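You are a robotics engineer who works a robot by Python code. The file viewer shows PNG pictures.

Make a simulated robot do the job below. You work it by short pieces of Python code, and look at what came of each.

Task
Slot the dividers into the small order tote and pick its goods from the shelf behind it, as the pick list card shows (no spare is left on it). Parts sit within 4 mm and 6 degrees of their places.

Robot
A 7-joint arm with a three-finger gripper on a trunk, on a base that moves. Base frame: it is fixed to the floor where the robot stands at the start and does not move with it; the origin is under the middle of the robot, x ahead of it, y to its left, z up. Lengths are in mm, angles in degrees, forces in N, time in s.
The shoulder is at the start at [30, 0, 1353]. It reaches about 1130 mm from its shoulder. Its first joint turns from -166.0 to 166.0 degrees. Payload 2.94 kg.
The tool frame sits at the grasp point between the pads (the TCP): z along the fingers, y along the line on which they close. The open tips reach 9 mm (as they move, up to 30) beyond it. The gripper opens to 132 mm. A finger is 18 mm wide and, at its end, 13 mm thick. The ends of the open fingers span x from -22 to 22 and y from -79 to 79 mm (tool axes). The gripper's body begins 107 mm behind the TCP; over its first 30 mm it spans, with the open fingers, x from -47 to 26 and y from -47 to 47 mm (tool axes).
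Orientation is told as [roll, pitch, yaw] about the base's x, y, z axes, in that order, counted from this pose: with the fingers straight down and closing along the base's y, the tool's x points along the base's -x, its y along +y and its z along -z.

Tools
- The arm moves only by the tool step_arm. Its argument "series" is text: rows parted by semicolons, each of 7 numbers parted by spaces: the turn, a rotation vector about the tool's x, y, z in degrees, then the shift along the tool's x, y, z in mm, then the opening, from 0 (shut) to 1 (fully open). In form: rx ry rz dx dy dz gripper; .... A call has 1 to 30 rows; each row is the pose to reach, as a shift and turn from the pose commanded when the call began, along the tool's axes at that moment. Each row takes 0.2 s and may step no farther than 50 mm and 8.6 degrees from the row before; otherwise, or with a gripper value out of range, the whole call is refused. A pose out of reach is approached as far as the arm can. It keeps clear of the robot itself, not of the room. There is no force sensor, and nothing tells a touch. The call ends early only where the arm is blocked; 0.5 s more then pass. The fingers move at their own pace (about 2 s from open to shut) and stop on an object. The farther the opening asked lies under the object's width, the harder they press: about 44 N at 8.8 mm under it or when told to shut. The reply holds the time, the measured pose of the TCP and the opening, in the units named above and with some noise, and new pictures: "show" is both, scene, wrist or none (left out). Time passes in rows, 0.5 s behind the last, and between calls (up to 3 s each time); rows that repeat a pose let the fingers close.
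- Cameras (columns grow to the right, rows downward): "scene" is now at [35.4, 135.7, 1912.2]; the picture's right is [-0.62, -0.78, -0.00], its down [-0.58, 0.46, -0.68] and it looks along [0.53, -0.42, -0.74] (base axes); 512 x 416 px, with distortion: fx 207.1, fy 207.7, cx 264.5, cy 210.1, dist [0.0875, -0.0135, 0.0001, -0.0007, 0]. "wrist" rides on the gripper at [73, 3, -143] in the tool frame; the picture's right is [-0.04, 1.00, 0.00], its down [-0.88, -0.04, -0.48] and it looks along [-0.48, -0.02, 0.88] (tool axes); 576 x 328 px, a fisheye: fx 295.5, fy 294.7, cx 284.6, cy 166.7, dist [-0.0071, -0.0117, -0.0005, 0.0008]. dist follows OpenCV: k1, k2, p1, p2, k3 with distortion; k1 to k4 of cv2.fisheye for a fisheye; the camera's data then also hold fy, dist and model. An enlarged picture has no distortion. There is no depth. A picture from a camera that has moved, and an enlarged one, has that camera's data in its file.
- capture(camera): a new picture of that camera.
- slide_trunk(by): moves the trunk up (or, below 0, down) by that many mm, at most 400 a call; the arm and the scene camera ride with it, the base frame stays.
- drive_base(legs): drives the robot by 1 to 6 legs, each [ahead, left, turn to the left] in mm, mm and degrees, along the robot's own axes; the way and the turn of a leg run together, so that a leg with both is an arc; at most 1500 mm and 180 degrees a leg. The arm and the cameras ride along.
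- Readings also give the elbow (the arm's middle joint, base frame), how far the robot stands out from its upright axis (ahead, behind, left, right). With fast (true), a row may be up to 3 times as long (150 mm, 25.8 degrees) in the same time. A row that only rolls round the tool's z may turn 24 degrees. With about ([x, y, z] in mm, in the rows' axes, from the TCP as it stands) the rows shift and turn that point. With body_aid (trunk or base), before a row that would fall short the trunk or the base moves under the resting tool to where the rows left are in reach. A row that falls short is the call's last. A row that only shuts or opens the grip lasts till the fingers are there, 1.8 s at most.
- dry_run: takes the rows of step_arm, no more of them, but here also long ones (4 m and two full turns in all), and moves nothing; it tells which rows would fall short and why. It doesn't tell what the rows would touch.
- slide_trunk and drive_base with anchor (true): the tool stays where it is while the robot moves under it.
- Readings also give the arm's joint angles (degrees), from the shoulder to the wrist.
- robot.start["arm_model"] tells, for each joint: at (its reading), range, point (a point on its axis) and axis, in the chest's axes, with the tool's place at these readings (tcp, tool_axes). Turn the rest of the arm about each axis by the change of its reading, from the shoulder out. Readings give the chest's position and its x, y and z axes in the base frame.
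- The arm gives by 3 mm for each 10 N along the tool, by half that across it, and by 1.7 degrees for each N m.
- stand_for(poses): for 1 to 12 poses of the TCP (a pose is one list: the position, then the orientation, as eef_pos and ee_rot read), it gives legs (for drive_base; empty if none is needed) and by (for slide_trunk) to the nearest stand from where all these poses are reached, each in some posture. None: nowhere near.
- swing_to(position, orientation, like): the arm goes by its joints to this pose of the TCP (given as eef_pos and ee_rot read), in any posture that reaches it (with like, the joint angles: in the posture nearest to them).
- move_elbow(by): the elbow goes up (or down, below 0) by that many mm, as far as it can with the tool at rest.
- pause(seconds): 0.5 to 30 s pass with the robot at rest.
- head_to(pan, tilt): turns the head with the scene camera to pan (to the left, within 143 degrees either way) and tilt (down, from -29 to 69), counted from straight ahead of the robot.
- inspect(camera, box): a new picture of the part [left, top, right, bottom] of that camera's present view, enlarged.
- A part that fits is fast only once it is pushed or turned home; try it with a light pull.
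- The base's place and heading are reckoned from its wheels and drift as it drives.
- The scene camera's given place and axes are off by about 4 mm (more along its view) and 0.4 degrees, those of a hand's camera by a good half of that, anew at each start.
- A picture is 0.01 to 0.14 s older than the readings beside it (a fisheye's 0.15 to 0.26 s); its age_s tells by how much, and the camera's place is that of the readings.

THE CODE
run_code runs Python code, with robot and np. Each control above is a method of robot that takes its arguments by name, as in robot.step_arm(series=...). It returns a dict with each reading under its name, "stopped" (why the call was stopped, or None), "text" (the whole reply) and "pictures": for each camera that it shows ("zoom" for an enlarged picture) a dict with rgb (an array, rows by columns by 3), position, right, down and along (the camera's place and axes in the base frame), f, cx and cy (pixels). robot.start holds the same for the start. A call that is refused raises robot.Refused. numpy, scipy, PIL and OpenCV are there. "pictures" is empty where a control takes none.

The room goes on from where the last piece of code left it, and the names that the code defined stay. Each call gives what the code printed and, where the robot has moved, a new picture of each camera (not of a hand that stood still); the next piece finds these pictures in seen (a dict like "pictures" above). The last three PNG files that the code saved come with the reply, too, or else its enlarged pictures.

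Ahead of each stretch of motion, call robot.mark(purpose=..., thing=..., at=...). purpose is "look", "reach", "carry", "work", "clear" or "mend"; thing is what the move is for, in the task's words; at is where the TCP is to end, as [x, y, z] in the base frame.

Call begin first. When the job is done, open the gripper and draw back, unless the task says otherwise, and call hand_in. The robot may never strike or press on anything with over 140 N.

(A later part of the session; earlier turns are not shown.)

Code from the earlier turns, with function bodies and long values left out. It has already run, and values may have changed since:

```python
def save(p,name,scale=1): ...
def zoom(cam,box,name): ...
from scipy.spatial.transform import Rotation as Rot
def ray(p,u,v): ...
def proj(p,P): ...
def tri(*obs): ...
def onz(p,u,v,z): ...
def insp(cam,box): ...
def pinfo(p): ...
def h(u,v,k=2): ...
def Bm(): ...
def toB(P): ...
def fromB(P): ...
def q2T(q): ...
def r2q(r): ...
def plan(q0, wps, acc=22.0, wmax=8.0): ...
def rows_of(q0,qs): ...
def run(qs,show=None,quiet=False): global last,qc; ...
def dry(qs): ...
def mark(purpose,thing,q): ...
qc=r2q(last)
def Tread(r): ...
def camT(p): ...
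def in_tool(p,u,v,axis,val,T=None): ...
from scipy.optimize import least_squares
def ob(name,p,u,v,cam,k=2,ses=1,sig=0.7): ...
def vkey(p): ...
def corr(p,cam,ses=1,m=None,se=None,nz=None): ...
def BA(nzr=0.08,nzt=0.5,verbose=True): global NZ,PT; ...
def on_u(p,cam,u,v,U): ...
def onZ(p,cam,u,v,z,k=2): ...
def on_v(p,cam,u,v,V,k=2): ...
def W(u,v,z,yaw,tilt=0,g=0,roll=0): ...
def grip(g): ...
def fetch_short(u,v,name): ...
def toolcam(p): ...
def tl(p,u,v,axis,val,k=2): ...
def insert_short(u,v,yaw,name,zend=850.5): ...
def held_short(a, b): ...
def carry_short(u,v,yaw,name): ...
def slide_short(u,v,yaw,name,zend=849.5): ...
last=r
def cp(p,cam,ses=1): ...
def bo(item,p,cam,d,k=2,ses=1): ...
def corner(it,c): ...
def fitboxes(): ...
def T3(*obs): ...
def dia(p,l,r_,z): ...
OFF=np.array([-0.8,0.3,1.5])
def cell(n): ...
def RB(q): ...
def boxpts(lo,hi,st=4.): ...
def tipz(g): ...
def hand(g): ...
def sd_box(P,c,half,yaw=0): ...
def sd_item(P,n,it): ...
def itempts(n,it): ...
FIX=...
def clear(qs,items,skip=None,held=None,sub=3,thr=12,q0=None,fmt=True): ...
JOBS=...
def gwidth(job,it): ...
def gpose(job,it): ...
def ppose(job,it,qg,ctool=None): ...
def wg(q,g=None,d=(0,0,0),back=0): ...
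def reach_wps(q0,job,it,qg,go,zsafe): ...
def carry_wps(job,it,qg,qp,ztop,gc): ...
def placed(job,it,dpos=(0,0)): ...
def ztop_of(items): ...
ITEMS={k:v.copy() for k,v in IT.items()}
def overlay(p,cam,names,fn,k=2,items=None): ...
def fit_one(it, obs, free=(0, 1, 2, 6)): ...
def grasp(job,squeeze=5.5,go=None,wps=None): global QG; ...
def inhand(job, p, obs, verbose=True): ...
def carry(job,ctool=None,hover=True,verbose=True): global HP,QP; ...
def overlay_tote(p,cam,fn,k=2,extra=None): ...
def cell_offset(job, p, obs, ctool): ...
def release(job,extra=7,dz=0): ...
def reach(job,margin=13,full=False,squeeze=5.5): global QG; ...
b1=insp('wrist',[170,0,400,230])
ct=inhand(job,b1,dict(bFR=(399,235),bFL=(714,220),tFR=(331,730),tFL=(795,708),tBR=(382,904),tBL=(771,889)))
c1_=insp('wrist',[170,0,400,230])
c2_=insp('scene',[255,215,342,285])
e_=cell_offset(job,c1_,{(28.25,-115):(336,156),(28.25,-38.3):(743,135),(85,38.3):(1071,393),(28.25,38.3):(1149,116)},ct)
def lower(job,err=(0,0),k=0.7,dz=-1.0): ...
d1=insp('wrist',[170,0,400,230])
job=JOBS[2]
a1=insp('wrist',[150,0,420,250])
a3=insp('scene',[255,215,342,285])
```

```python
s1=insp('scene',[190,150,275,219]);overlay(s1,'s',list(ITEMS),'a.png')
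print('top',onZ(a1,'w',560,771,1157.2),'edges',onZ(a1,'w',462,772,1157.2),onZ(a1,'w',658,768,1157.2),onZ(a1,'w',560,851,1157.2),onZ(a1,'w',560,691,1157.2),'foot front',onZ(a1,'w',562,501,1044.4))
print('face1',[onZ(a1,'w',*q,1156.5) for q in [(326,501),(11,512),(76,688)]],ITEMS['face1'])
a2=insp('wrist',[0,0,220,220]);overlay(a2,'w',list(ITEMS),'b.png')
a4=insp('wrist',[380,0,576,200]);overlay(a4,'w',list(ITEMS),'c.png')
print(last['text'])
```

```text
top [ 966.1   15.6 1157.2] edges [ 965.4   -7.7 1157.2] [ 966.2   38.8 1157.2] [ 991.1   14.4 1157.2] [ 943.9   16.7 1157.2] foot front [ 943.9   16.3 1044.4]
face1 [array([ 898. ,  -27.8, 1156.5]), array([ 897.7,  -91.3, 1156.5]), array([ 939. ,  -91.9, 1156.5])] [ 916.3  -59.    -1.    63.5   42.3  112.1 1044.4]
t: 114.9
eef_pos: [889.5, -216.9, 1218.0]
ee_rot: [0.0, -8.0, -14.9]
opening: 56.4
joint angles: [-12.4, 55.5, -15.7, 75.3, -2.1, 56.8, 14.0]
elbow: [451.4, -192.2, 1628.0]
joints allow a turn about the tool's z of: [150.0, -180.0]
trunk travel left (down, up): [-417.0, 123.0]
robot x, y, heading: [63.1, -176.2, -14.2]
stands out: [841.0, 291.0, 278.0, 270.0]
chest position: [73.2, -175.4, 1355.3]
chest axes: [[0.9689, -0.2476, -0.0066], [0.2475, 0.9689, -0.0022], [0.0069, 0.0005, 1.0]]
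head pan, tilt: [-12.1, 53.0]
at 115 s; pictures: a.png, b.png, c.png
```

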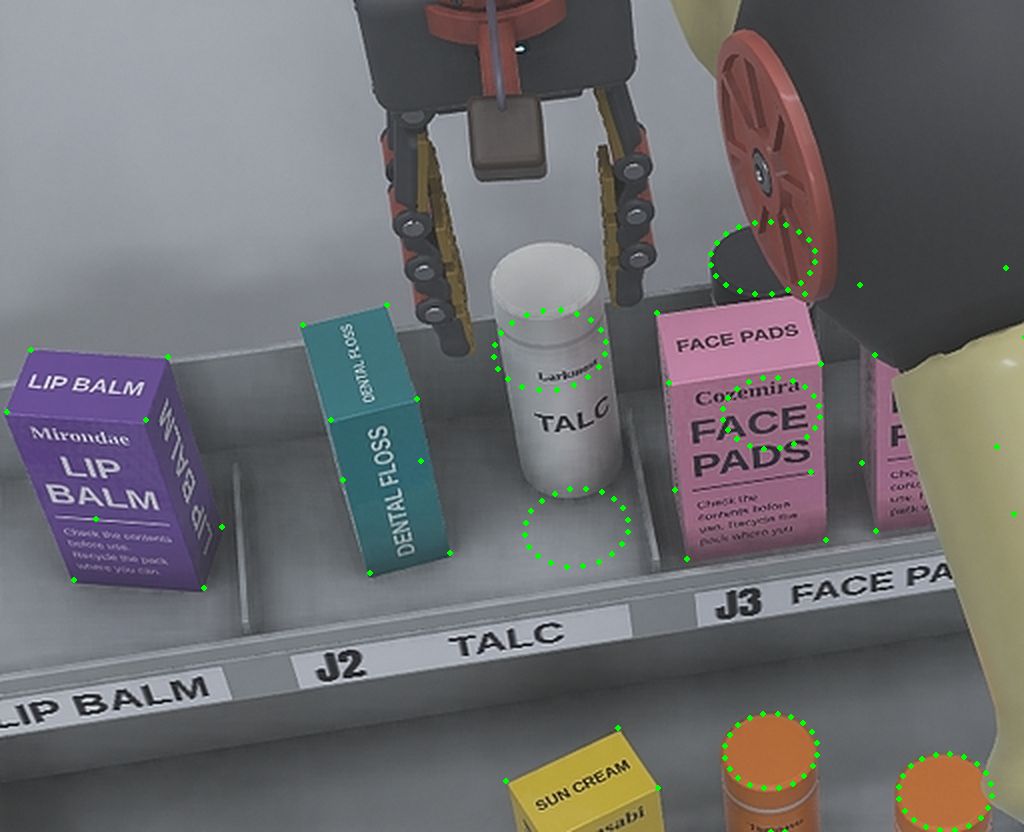

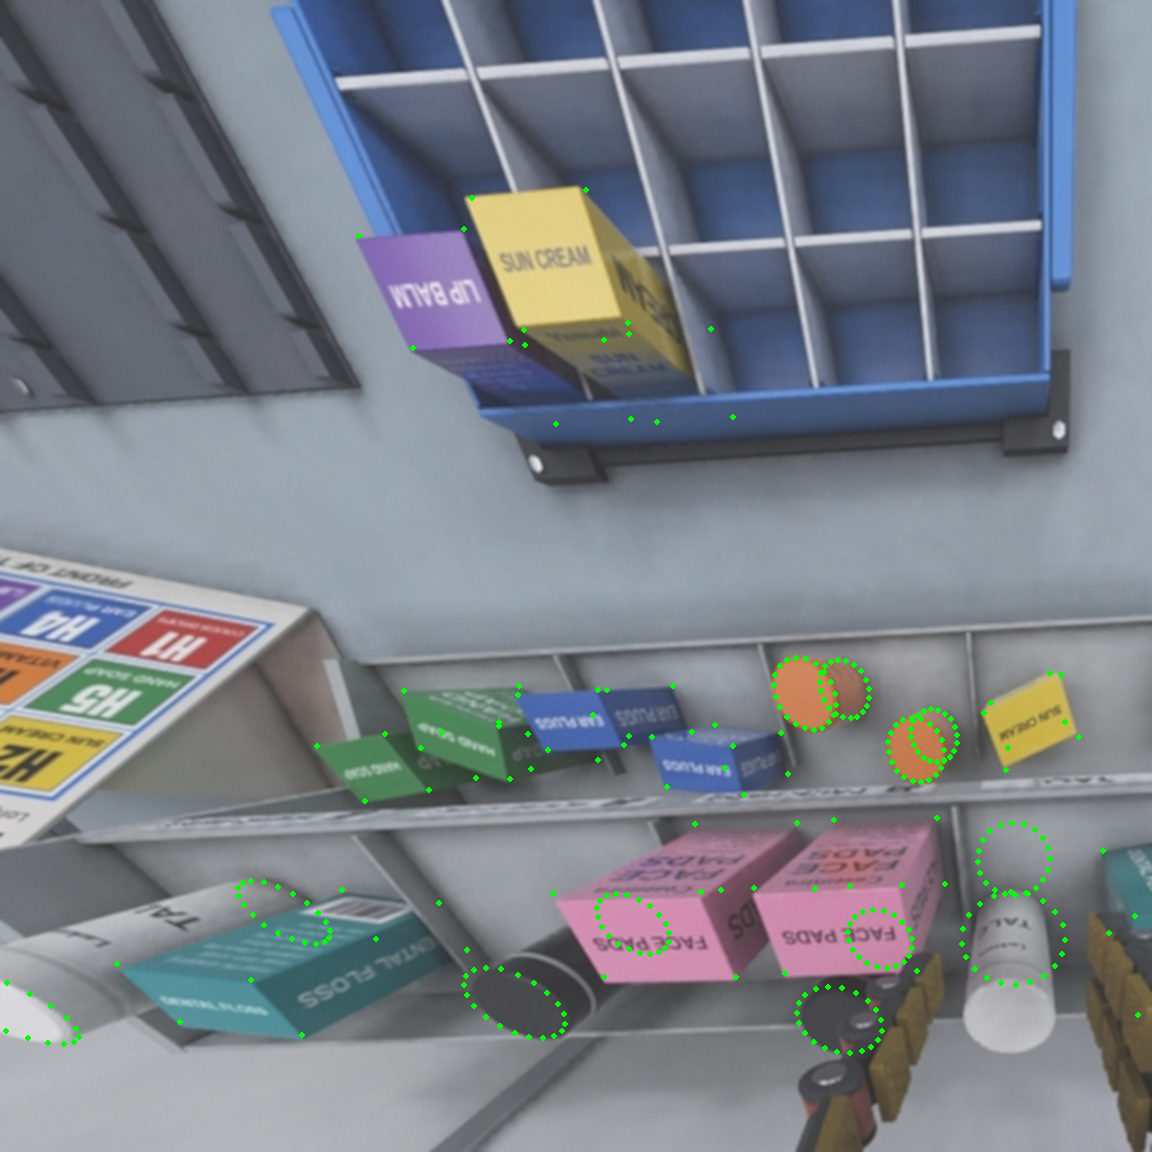

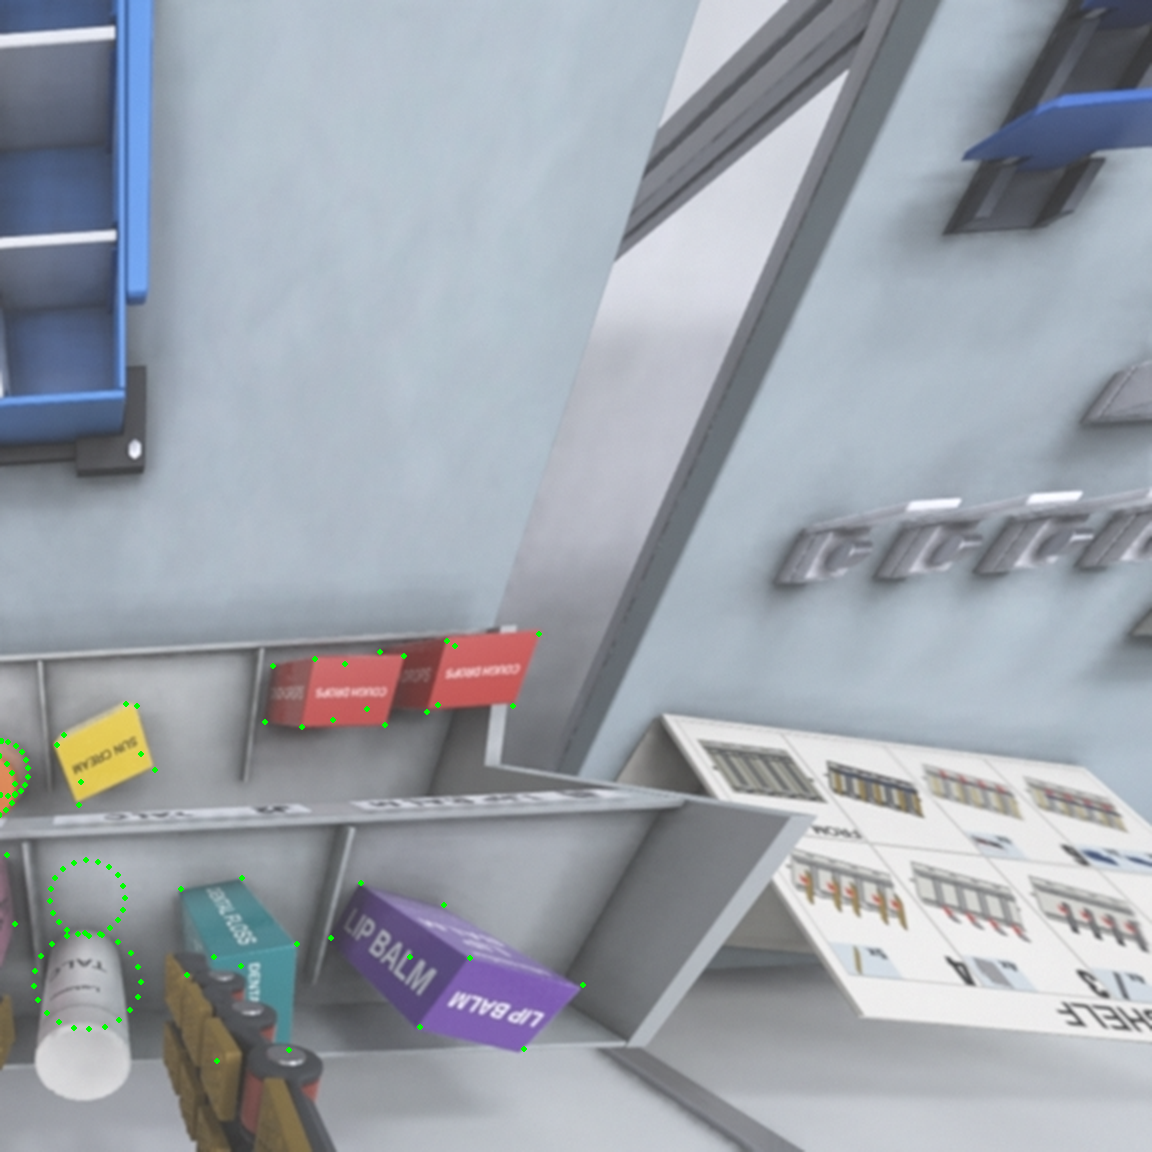

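```python
ITEMS['talc1'][:2]=[966.8,15.8];ITEMS['talc1'][3:5]=46.7
ITEMS['face1'][0]+=1.5;ITEMS['face2'][0]+=1.8;ITEMS['sun2'][0]-=0.8
JOBS[2]=('talc1','B2',0,11,24,0,(0,-1));job=JOBS[2]
qg=gpose(job,ITEMS['talc1']);go=59
wps=[(wg(qg,go,back=44),25,14),(wg(qg,go),18)]
A=plan(qc,wps);print(clear(A,ITEMS,sub=2));print(dry(A))
mark('reach','talc',qg)
r=grasp(job,go=go,wps=wps)
b1=insp('wrist',[170,0,400,230]);overlay(b1,'w',['talc1'],'a.png')
```

```text
h-talc1:6.2@3
every row is in reach
t 118.3 rows 6 cmd [964.11, 15.5, 1161.64, 0.0, 11.0, 0.0, 41.2] 
   meas-cmd [-0.47, 1.06, 1.36, 0.05, -0.4, -0.1, 4.9] open 46.1 J [-11.7, 63.0, -14.2, 66.7, -2.9, 53.7, 13.8] stop None
at 118 s; pictures: scene, wrist, a.png
```

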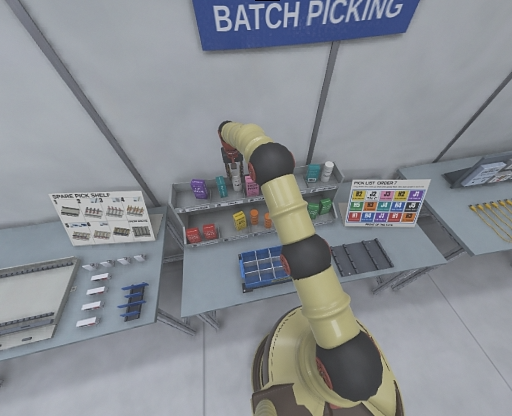

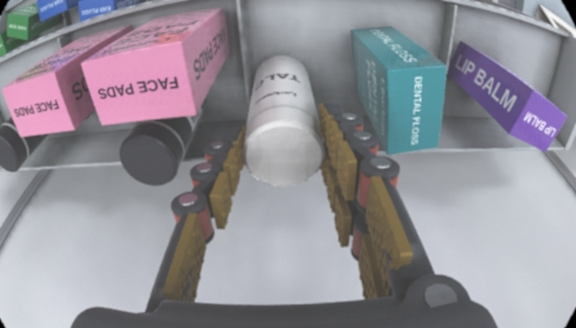

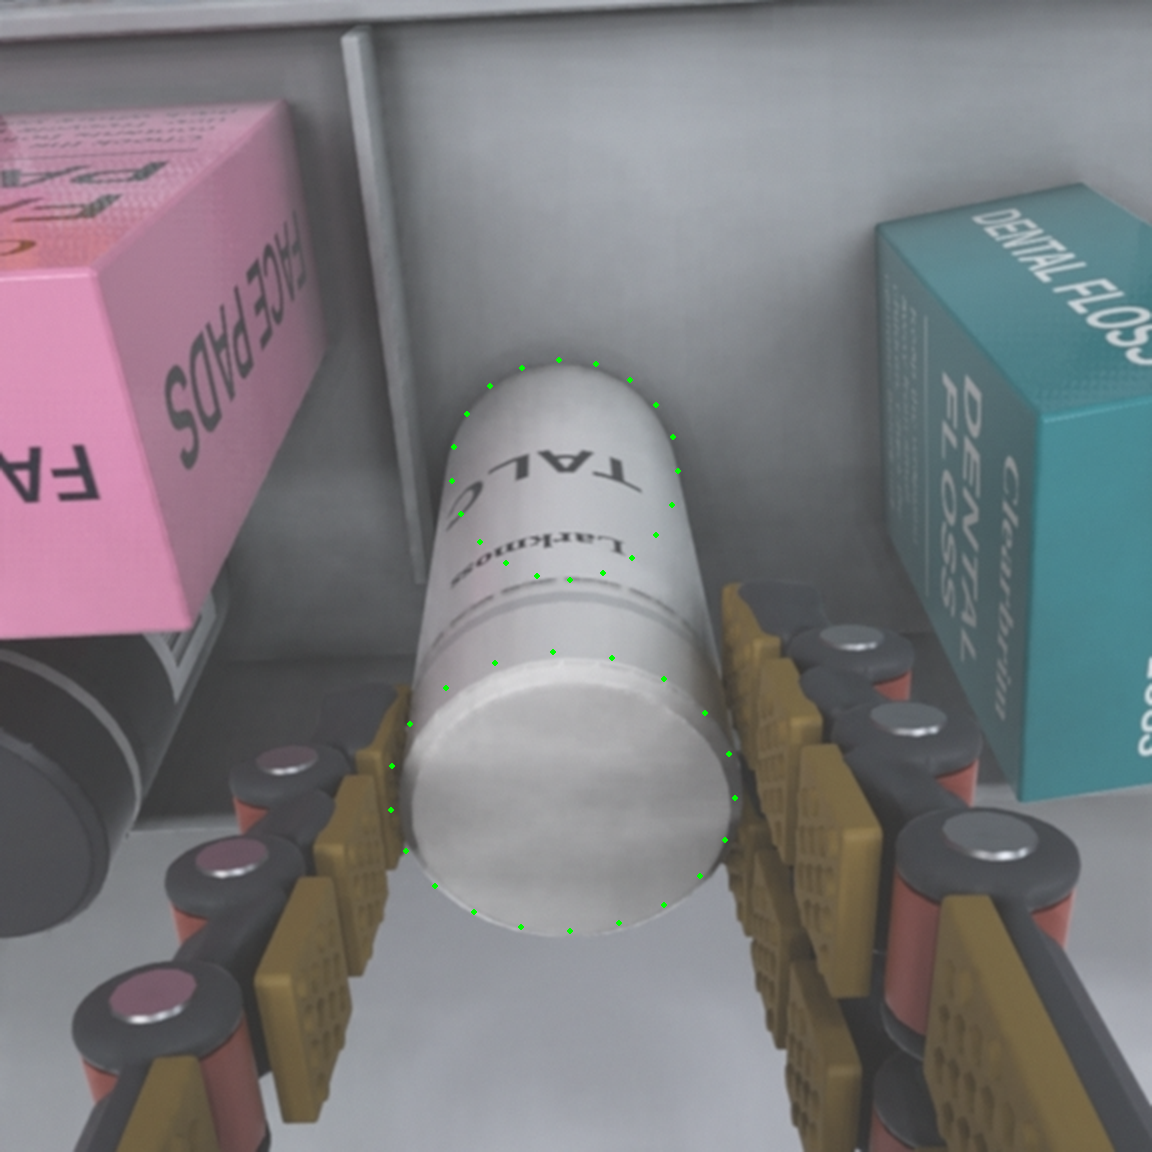

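```python
def inhand_can(job,p,top,foot):
    # top, foot: pixels on the outlines of the top rim and of the foot
    it=ITEMS[job[0]];R=RB(QG);tc=toolcam(p);c0=R.T@(np.array([it[0],it[1],it[6]])-QG[:3]-OFF);ax0=R.T@np.array([0,0,1.])
    def res(x):
        ax=Rot.from_rotvec([x[3],x[4],0],degrees=True).as_matrix()@ax0;out=[]
        for pts_,hh in ((top,it[5]-0.7),(foot,0.7)):
            c=x[:3]+ax*hh
            for u,v in pts_:
                o,d=ray(tc,*h(u,v));X=o+d*((c-o)@ax)/(d@ax);out.append((np.linalg.norm(X-c)-it[3]/2)/0.4)
        return np.r_[out,x[3:5]/2,(R@(x[:3]-c0))[2]/1.0]
    s=least_squares(res,np.r_[c0,0,0]);x=s.x
    print('foot shift (bench axes)',R@(x[:3]-c0),'lean',np.round(x[3:],1),'rms mm',(0.4*np.sqrt(np.mean(s.fun[:-3]**2))).round(2));return x[:3]
ct=inhand_can(job,b1,[(400,797),(741,790),(570,660),(570,936),(450,897),(690,890)],[(562,364),(490,390),(632,386)])
r=carry(job,ct)
c1_=insp('wrist',[170,0,400,230]);overlay_tote(c1_,'w','a.png')
c2_=insp('scene',[235,220,322,290]);overlay_tote(c2_,'s','b.png')
```

```text
foot shift (bench axes) [-0.9 -1.5 -0.2] lean [0.5 0.3] rms mm 0.25
clear: p-ub-10:-0.5@0 p-tu85:11.6@14
every row is in reach
t 121.8 rows 15 cmd [637.5, -61.84, 976.92, 0.0, 11.0, 0.0, 41.2] 
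   meas-cmd [0.0, -1.44, 1.68, 0.05, -0.4, -0.1, 4.9] open 46.1 J [-10.7, 29.4, 27.2, 110.1, -39.9, 3.3, 50.9] stop None
at 122 s; pictures: scene, wrist, a.png, b.png
```

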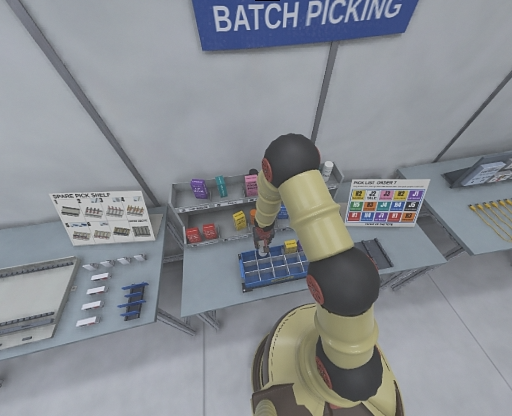

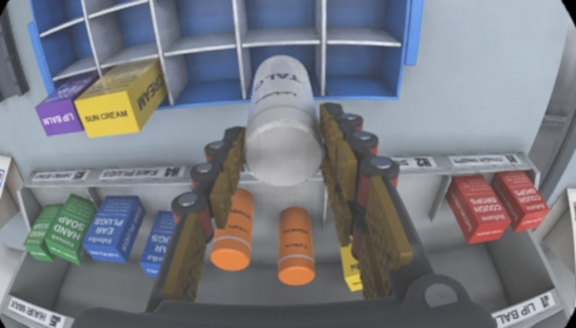

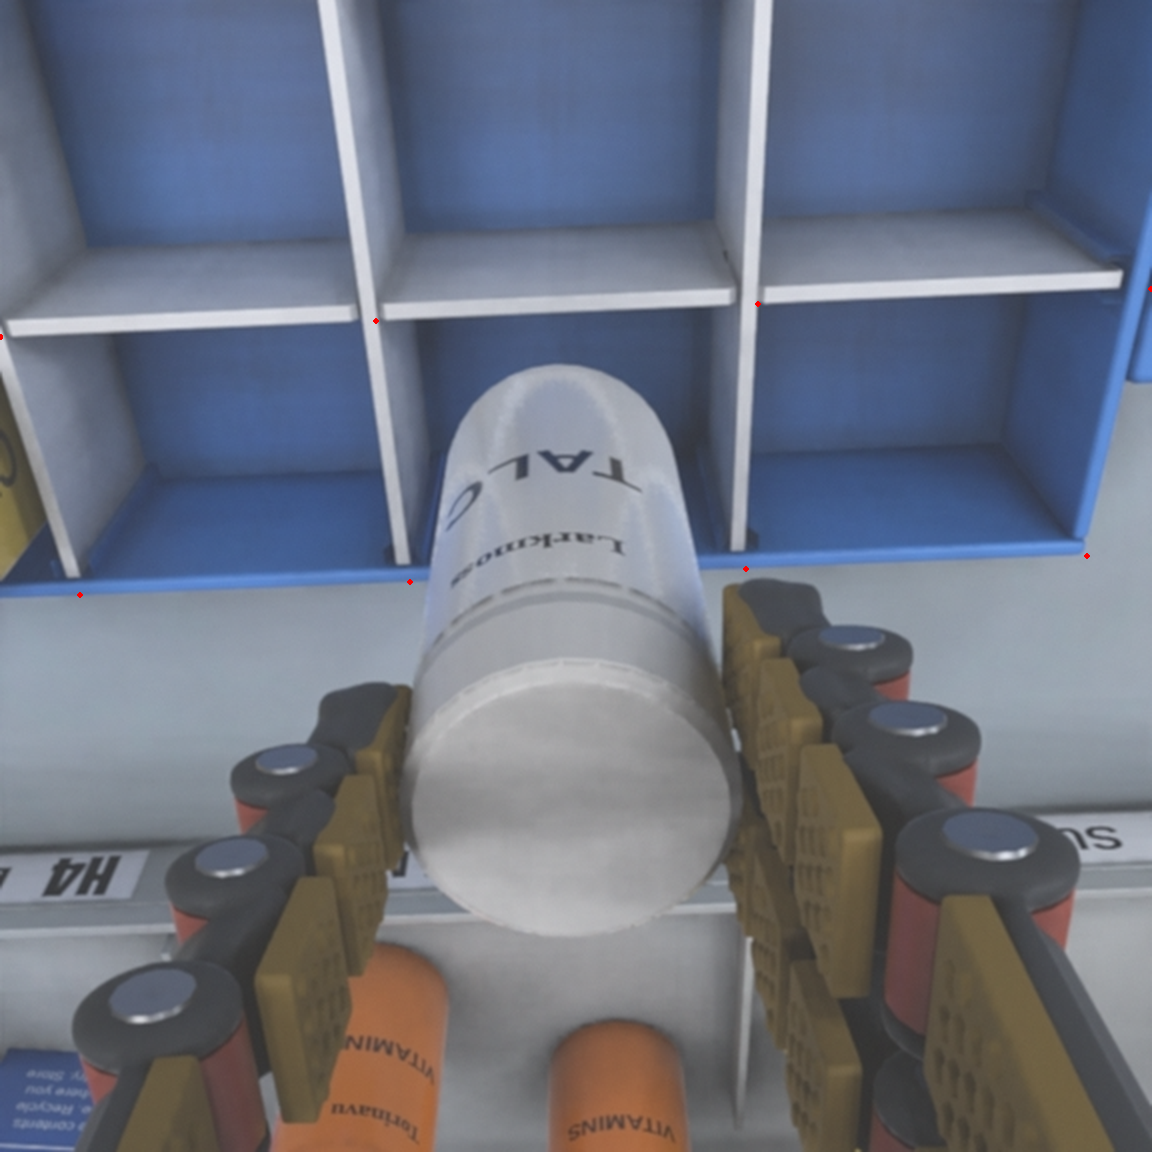

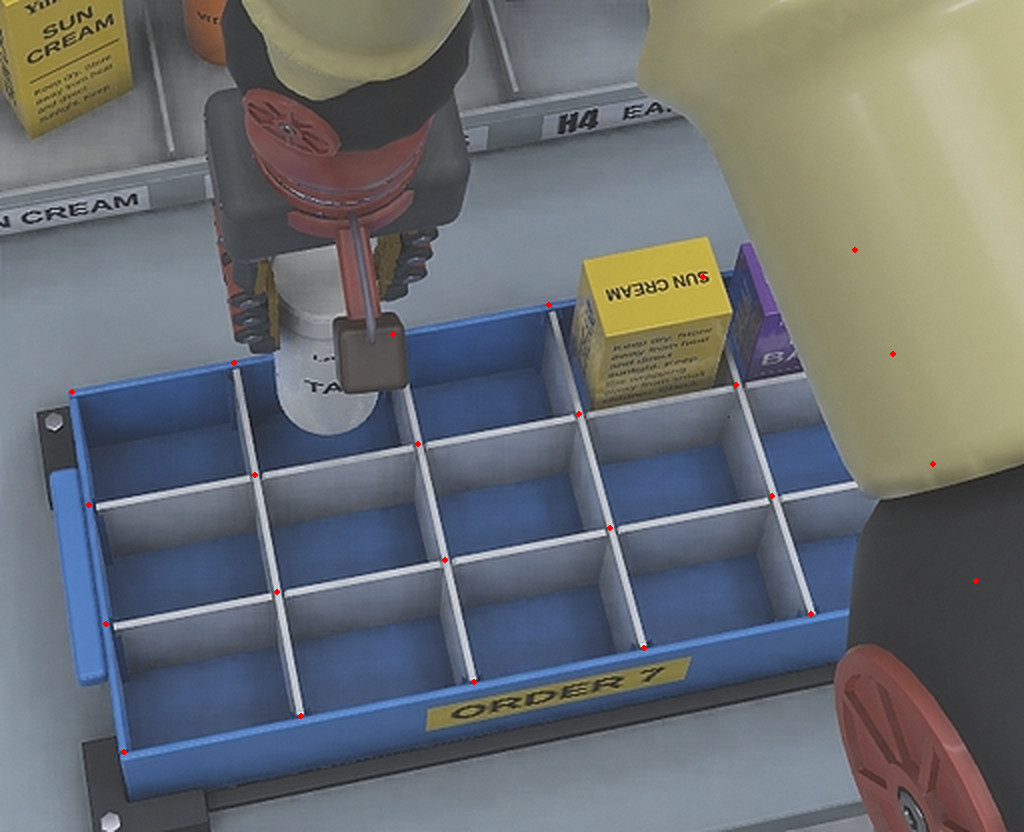

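```python
e_=cell_offset(job,c1_,{(28.25,38.3):(368,312),(28.25,115):(750,296),(85,38.3):(404,574),(85,115):(738,560),(85,-38.3):(74,587),(85,192):(1079,548)},ct)
def lower(job,err=(0,0),k=0.7,dz=-1.0,sp=20):
    q=QP.copy();q[:2]-=k*np.array(err[:2]);q[2]+=dz;q[6]=qc[6]
    m=q.copy();m[2]=qc[2]-7
    B=plan(qc,[(m,min(12,sp),3),(q,sp)]);print('clear:',clear(B,ITEMS,job[0],(HP,gwidth(job,ITEMS[job[0]])),sub=1));t=dry(B);assert t.startswith('every row'),t
    return run(B)
r=lower(job,e_,k=0.75,sp=13)
d1=insp('wrist',[170,0,400,230]);overlay_tote(d1,'w','a.png')
```

```text
tote shift in picture [-1.4 -1.6 -1.3] rms 0.33 foot - place [ 1.9  0.6 74.8]
clear: p-tu28:2.1@1 p-tu85:5.0@1
t 123.7 rows 7 cmd [636.06, -62.3, 902.92, 0.0, 11.0, 0.0, 41.2] 
   meas-cmd [0.07, 0.31, 2.48, 0.05, 0.1, 0.0, 4.9] open 46.1 J [-10.7, 24.0, 53.8, 89.3, -46.2, 2.9, 57.3] stop None
at 124 s; pictures: scene, wrist, a.png
```

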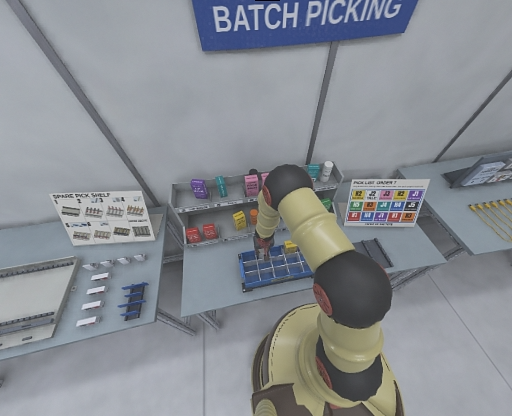

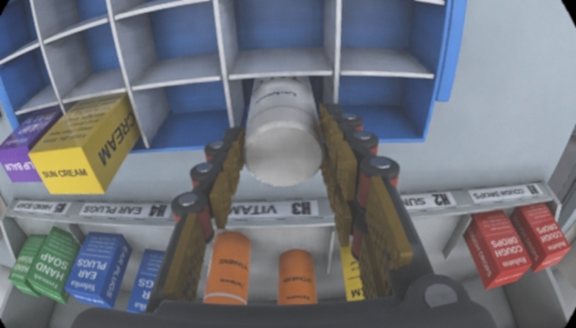

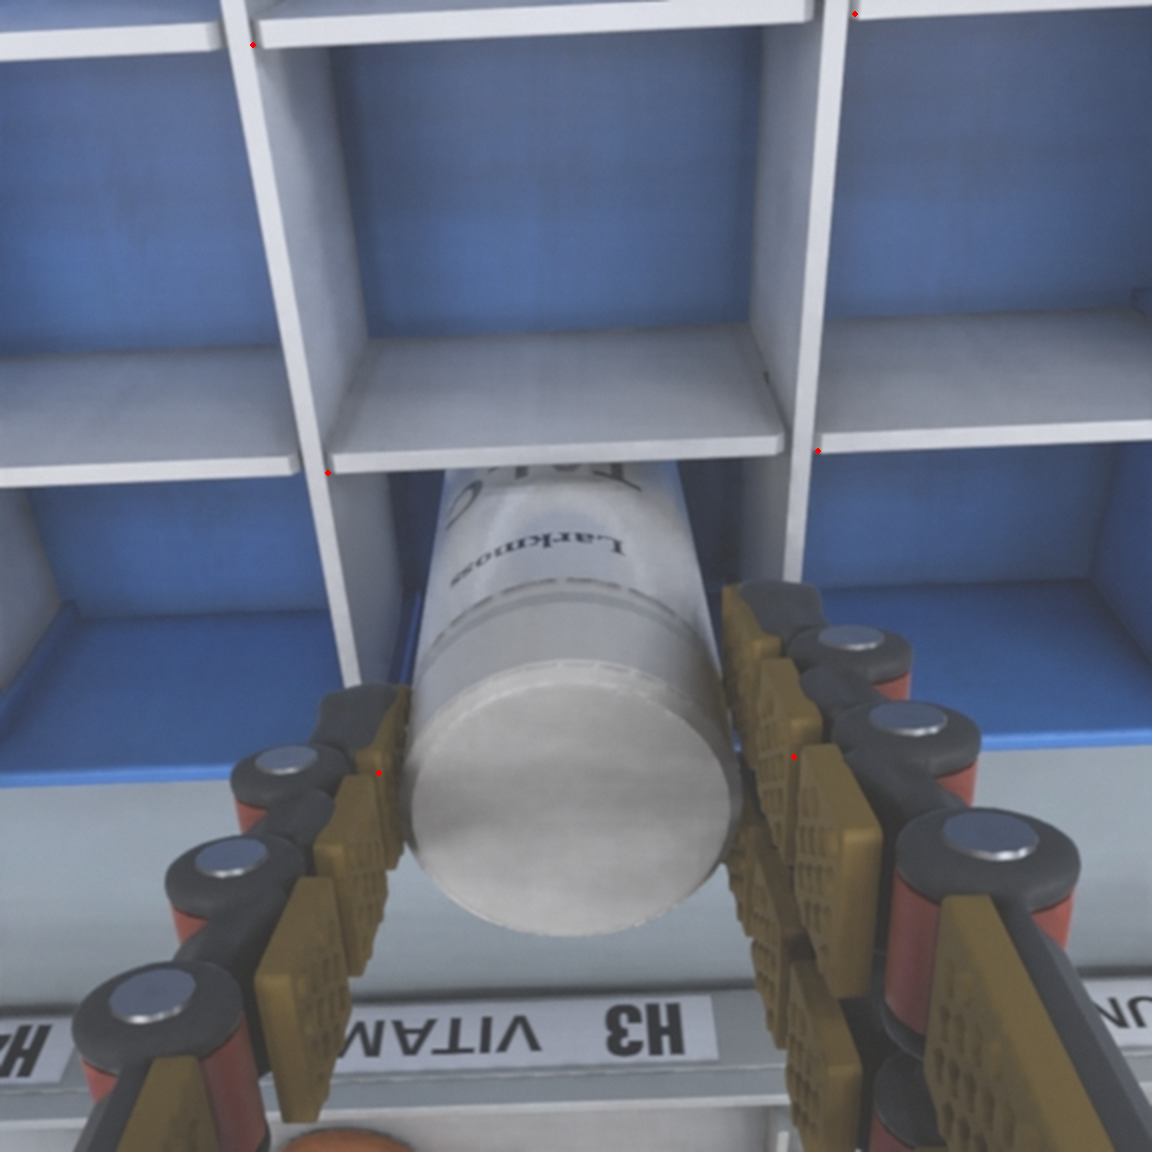

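```python
cell_offset(job,d1,{(28.25,38.3):(312,464),(28.25,115):(802,443),(-28.25,38.3):(236,35),(-28.25,115):(833,6)},ct)
TC=np.array([581.6,-140.0])
for du,zt in ((-85,848.5),(-28.3,846.5),(28.3,846.5),(85,848.5)): FIX['tu%d'%du]=([TC[0]+du-1.5,TC[1]-193,780],[TC[0]+du+1.5,TC[1]+193,zt])
for dv in (-192,-115,-38.3,38.3,115,192): FIX['tv%d'%dv]=([TC[0]-86,TC[1]+dv-1.5,780],[TC[0]+86,TC[1]+dv+1.5,848.5 if abs(dv)>150 else 846.5])
release(job,10,0.5)
job=JOBS[3];r=reach(job,13)
a1=insp('wrist',[150,0,420,250]);overlay(a1,'w',list(ITEMS),'a.png')
```

```text
tote shift in picture [-0.9 -2.5 -1.3] rms 0.54 foot - place [-0.9  0.7  3. ]
t 124.4 rows 1 cmd [636.06, -62.3, 903.42, 0.0, 11.0, 0.0, 56.1] 
   meas-cmd [-1.02, 0.12, 1.08, 0.05, -0.3, 0.0, 0.2] open 56.3 J [-10.7, 24.3, 53.5, 89.4, -46.2, 2.9, 57.2] stop None
clear: h-talc1:2.4@0 h-sun2:6.5@10
t 128.1 rows 9 cmd [831.43, 25.67, 987.99, 19.97, 25.0, 0.0, 72.58] 
   meas-cmd [2.28, 0.7, 1.51, 0.18, -0.1, -0.2, -0.18] open 72.4 J [-12.8, 58.2, -10.9, 107.0, -105.4, -2.7, 99.3] stop None
at 128 s; pictures: scene, wrist, a.png
```

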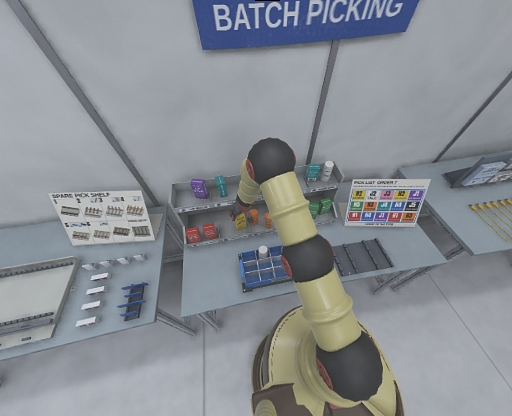

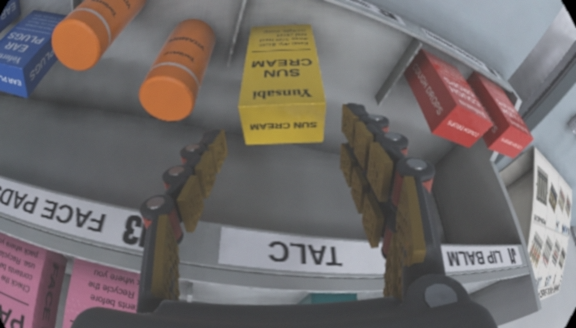

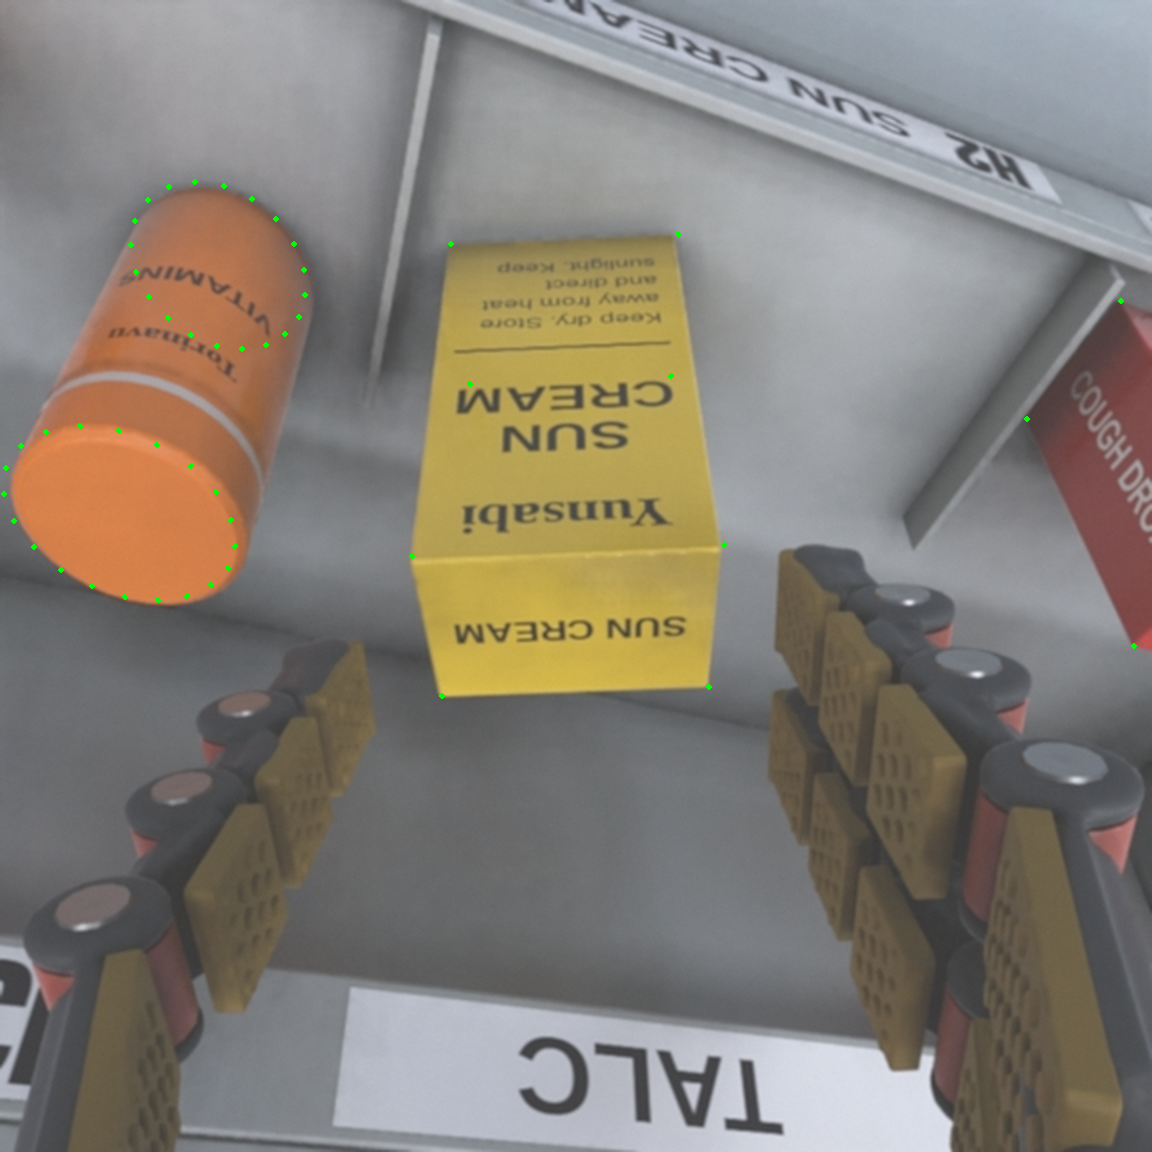

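```python
ITEMS['vit1'][:2]+=[0.6,0.8]
r=grasp(job)
b1=insp('wrist',[170,0,400,230]);overlay(b1,'w',['sun2'],'a.png')
```

```text
t 130.8 rows 5 cmd [850.5, 32.6, 944.49, 19.97, 25.0, 0.0, 54.08] 
   meas-cmd [1.88, 1.04, 4.11, 0.08, -0.3, 0.0, 4.92] open 59.0 J [-12.9, 63.5, -9.8, 100.9, -97.9, -2.9, 92.0] stop None
at 131 s; pictures: scene, wrist, a.png
```

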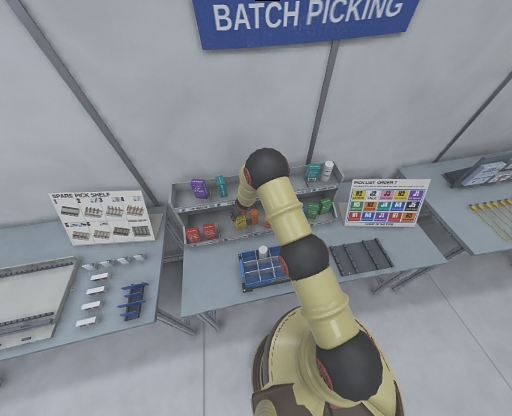

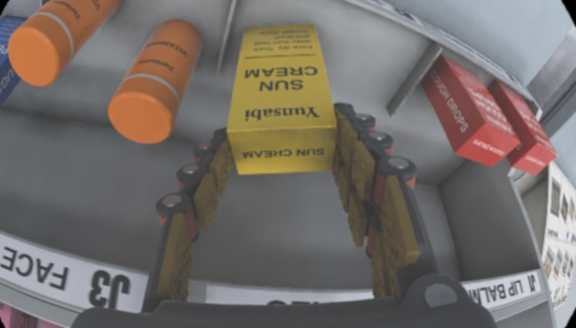

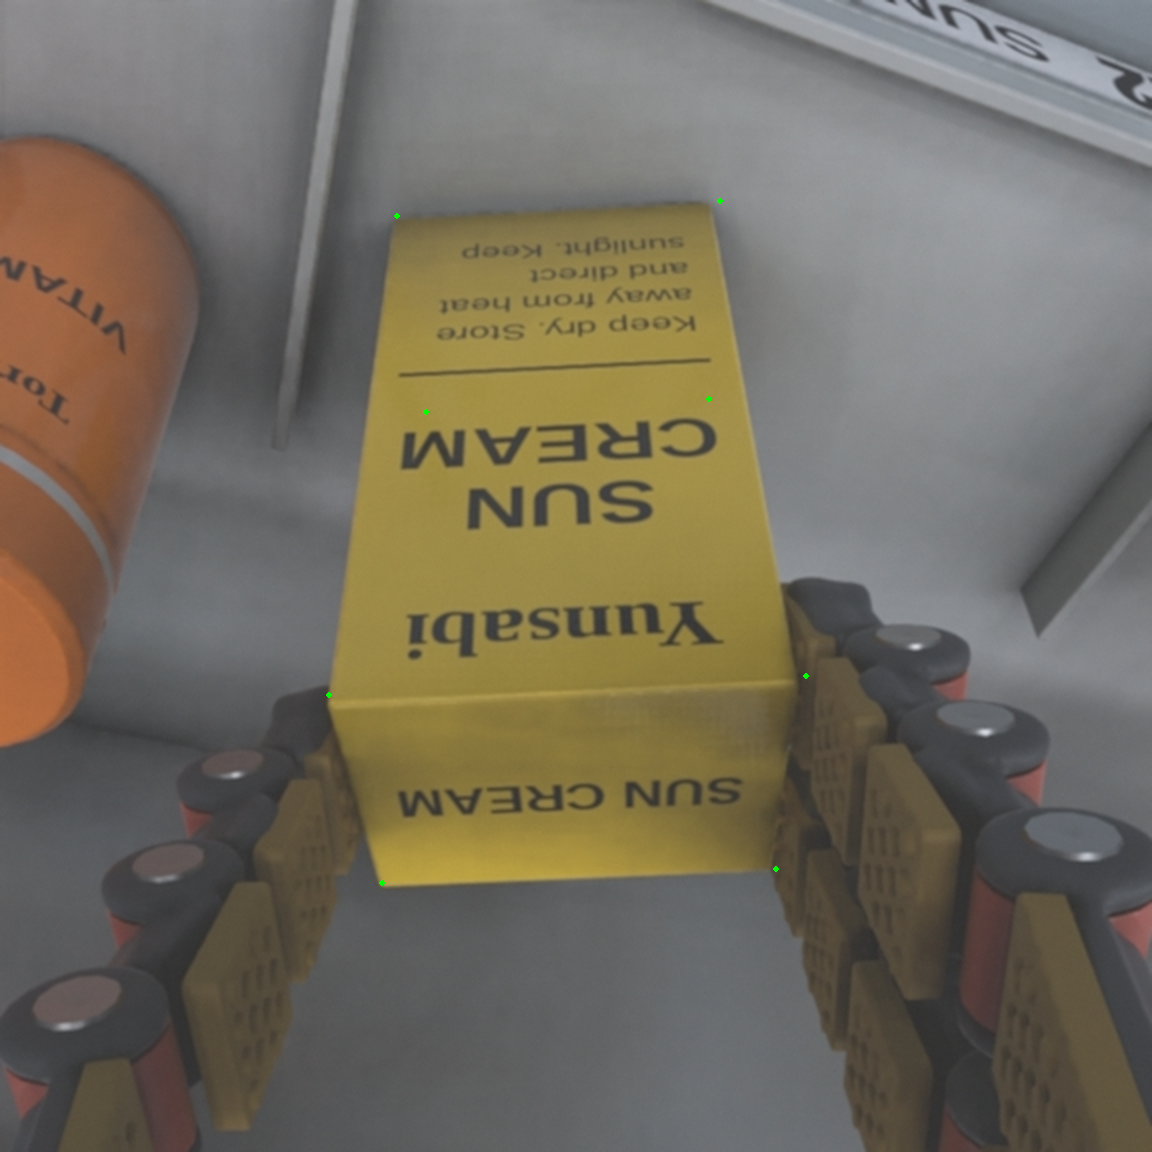

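```python
def c_expected(job,p):
    # foot of the pack in the tool frame, from where the camera stood at the grasp
    it=ITEMS[job[0]];c,Rc=camT(corr(p,'w'));ct_,Rt=camT(toolcam(p))
    return ct_+Rt@Rc.T@(fromB([it[0],it[1],it[6]])-c)
def inhand(job,p,obs):
    it=ITEMS[job[0]];R=RB(QG);Rp=R.T@Rot.from_euler('z',it[2],degrees=True).as_matrix()
    cplan=R.T@(np.array([it[0],it[1],it[6]])-QG[:3]-OFF);c0=0.3*cplan+0.7*c_expected(job,p);tc=toolcam(p)
    loc=np.array([corner(np.array([0,0,0,*it[3:6],0]),c) for c in obs]);uv=np.array([h(*v) for v in obs.values()])
    def res(x):
        P=x[:3]+loc@(Rp@Rot.from_rotvec(x[3:6],degrees=True).as_matrix()).T*x[6]
        return np.r_[(proj(tc,P)-uv).ravel(),x[3:6]/1.5,(x[6]-1)/0.006,(R@(x[:3]-c0))[2]/1.0]
    s=least_squares(res,np.r_[c0,0,0,0,1]);x=s.x
    print('foot shift (bench axes)',R@(x[:3]-cplan),'rot',np.round(x[3:6],1),'scale',x[6].round(3),'rms',np.sqrt(np.mean(s.fun[:-5]**2)).round(2))
    return x[:3]
ct=inhand(job,b1,dict(bFR=(398,218),bFL=(711,203),tFR=(329,703),tFL=(797,681),tBR=(381,887),tBL=(772,870)))
r=carry(job,ct)
c1_=insp('wrist',[170,0,400,230]);overlay_tote(c1_,'w','a.png')
```

```text
foot shift (bench axes) [-2.4 -1.7 -1.8] rot [-0.1  0.4  0.3] scale 0.995 rms 0.98
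clear: p-lb-10:7.4@0
every row is in reach
t 133.6 rows 11 cmd [633.83, 14.4, 989.49, 0.0, 25.0, 0.0, 54.08] 
   meas-cmd [-2.3, 0.11, 3.01, 0.05, 0.1, 0.0, 4.92] open 59.0 J [-23.1, -5.3, 79.2, 82.0, -86.6, 9.9, 108.2] stop None
at 134 s; pictures: scene, wrist, a.png
```

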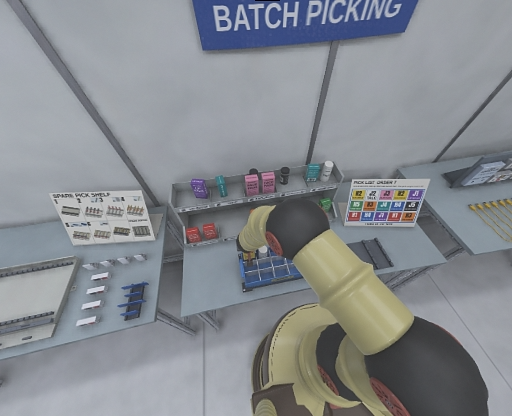

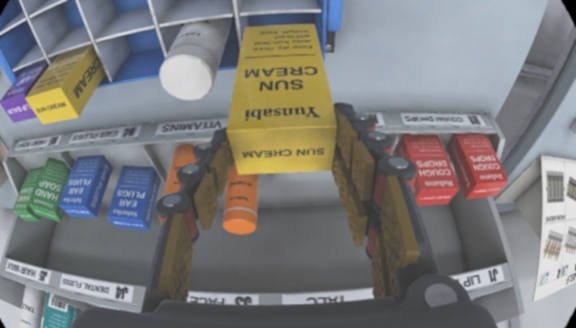

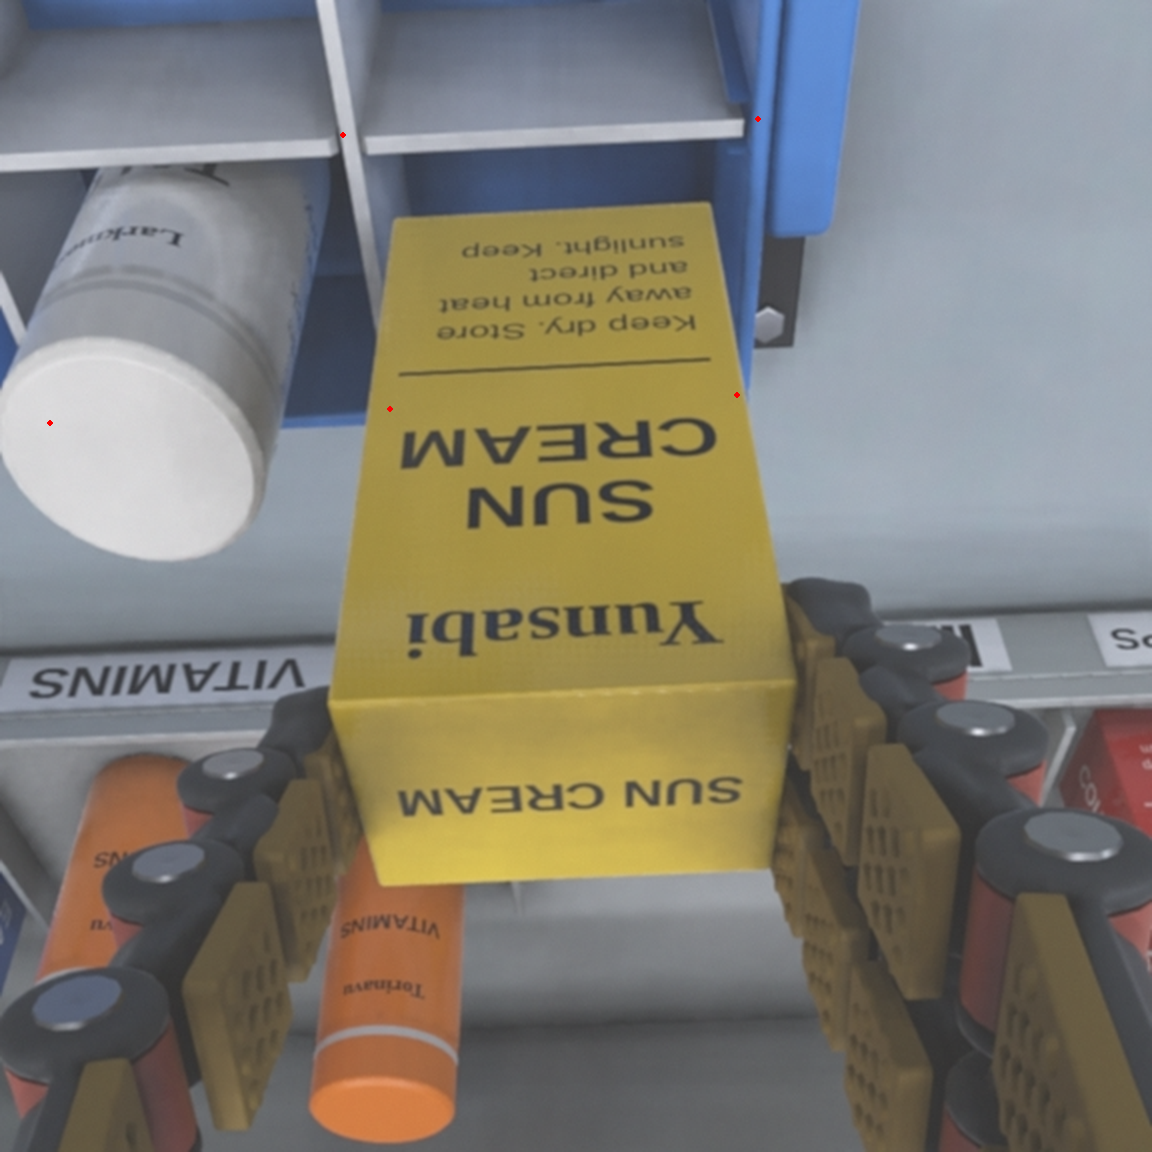

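```python
e_=cell_offset(job,c1_,{(28.25,115):(351,146),(28.25,192):(760,127)},ct)
r=lower(job,e_,k=0.6,dz=-1.5)
d1=insp('wrist',[170,0,400,230]);overlay_tote(d1,'w','a.png')
```

```text
tote shift in picture [ 1.9  0.8 -0.6] rms 0.79 foot - place [-1.2 -0.8 74.7]
clear: p-tu85:5.8@1 p-tv192:6.3@1 p-tu28:7.2@1 p-tv115:8.1@1 h-talc1:10.2@4
t 135.8 rows 5 cmd [634.55, 14.86, 914.99, 0.0, 25.0, 0.0, 54.08] 
   meas-cmd [0.44, -1.28, 1.71, 0.05, 0.0, -0.1, 4.92] open 59.0 J [-22.8, -0.7, 92.5, 65.8, -95.9, 9.7, 117.4] stop None
at 136 s; pictures: scene, wrist, a.png
```

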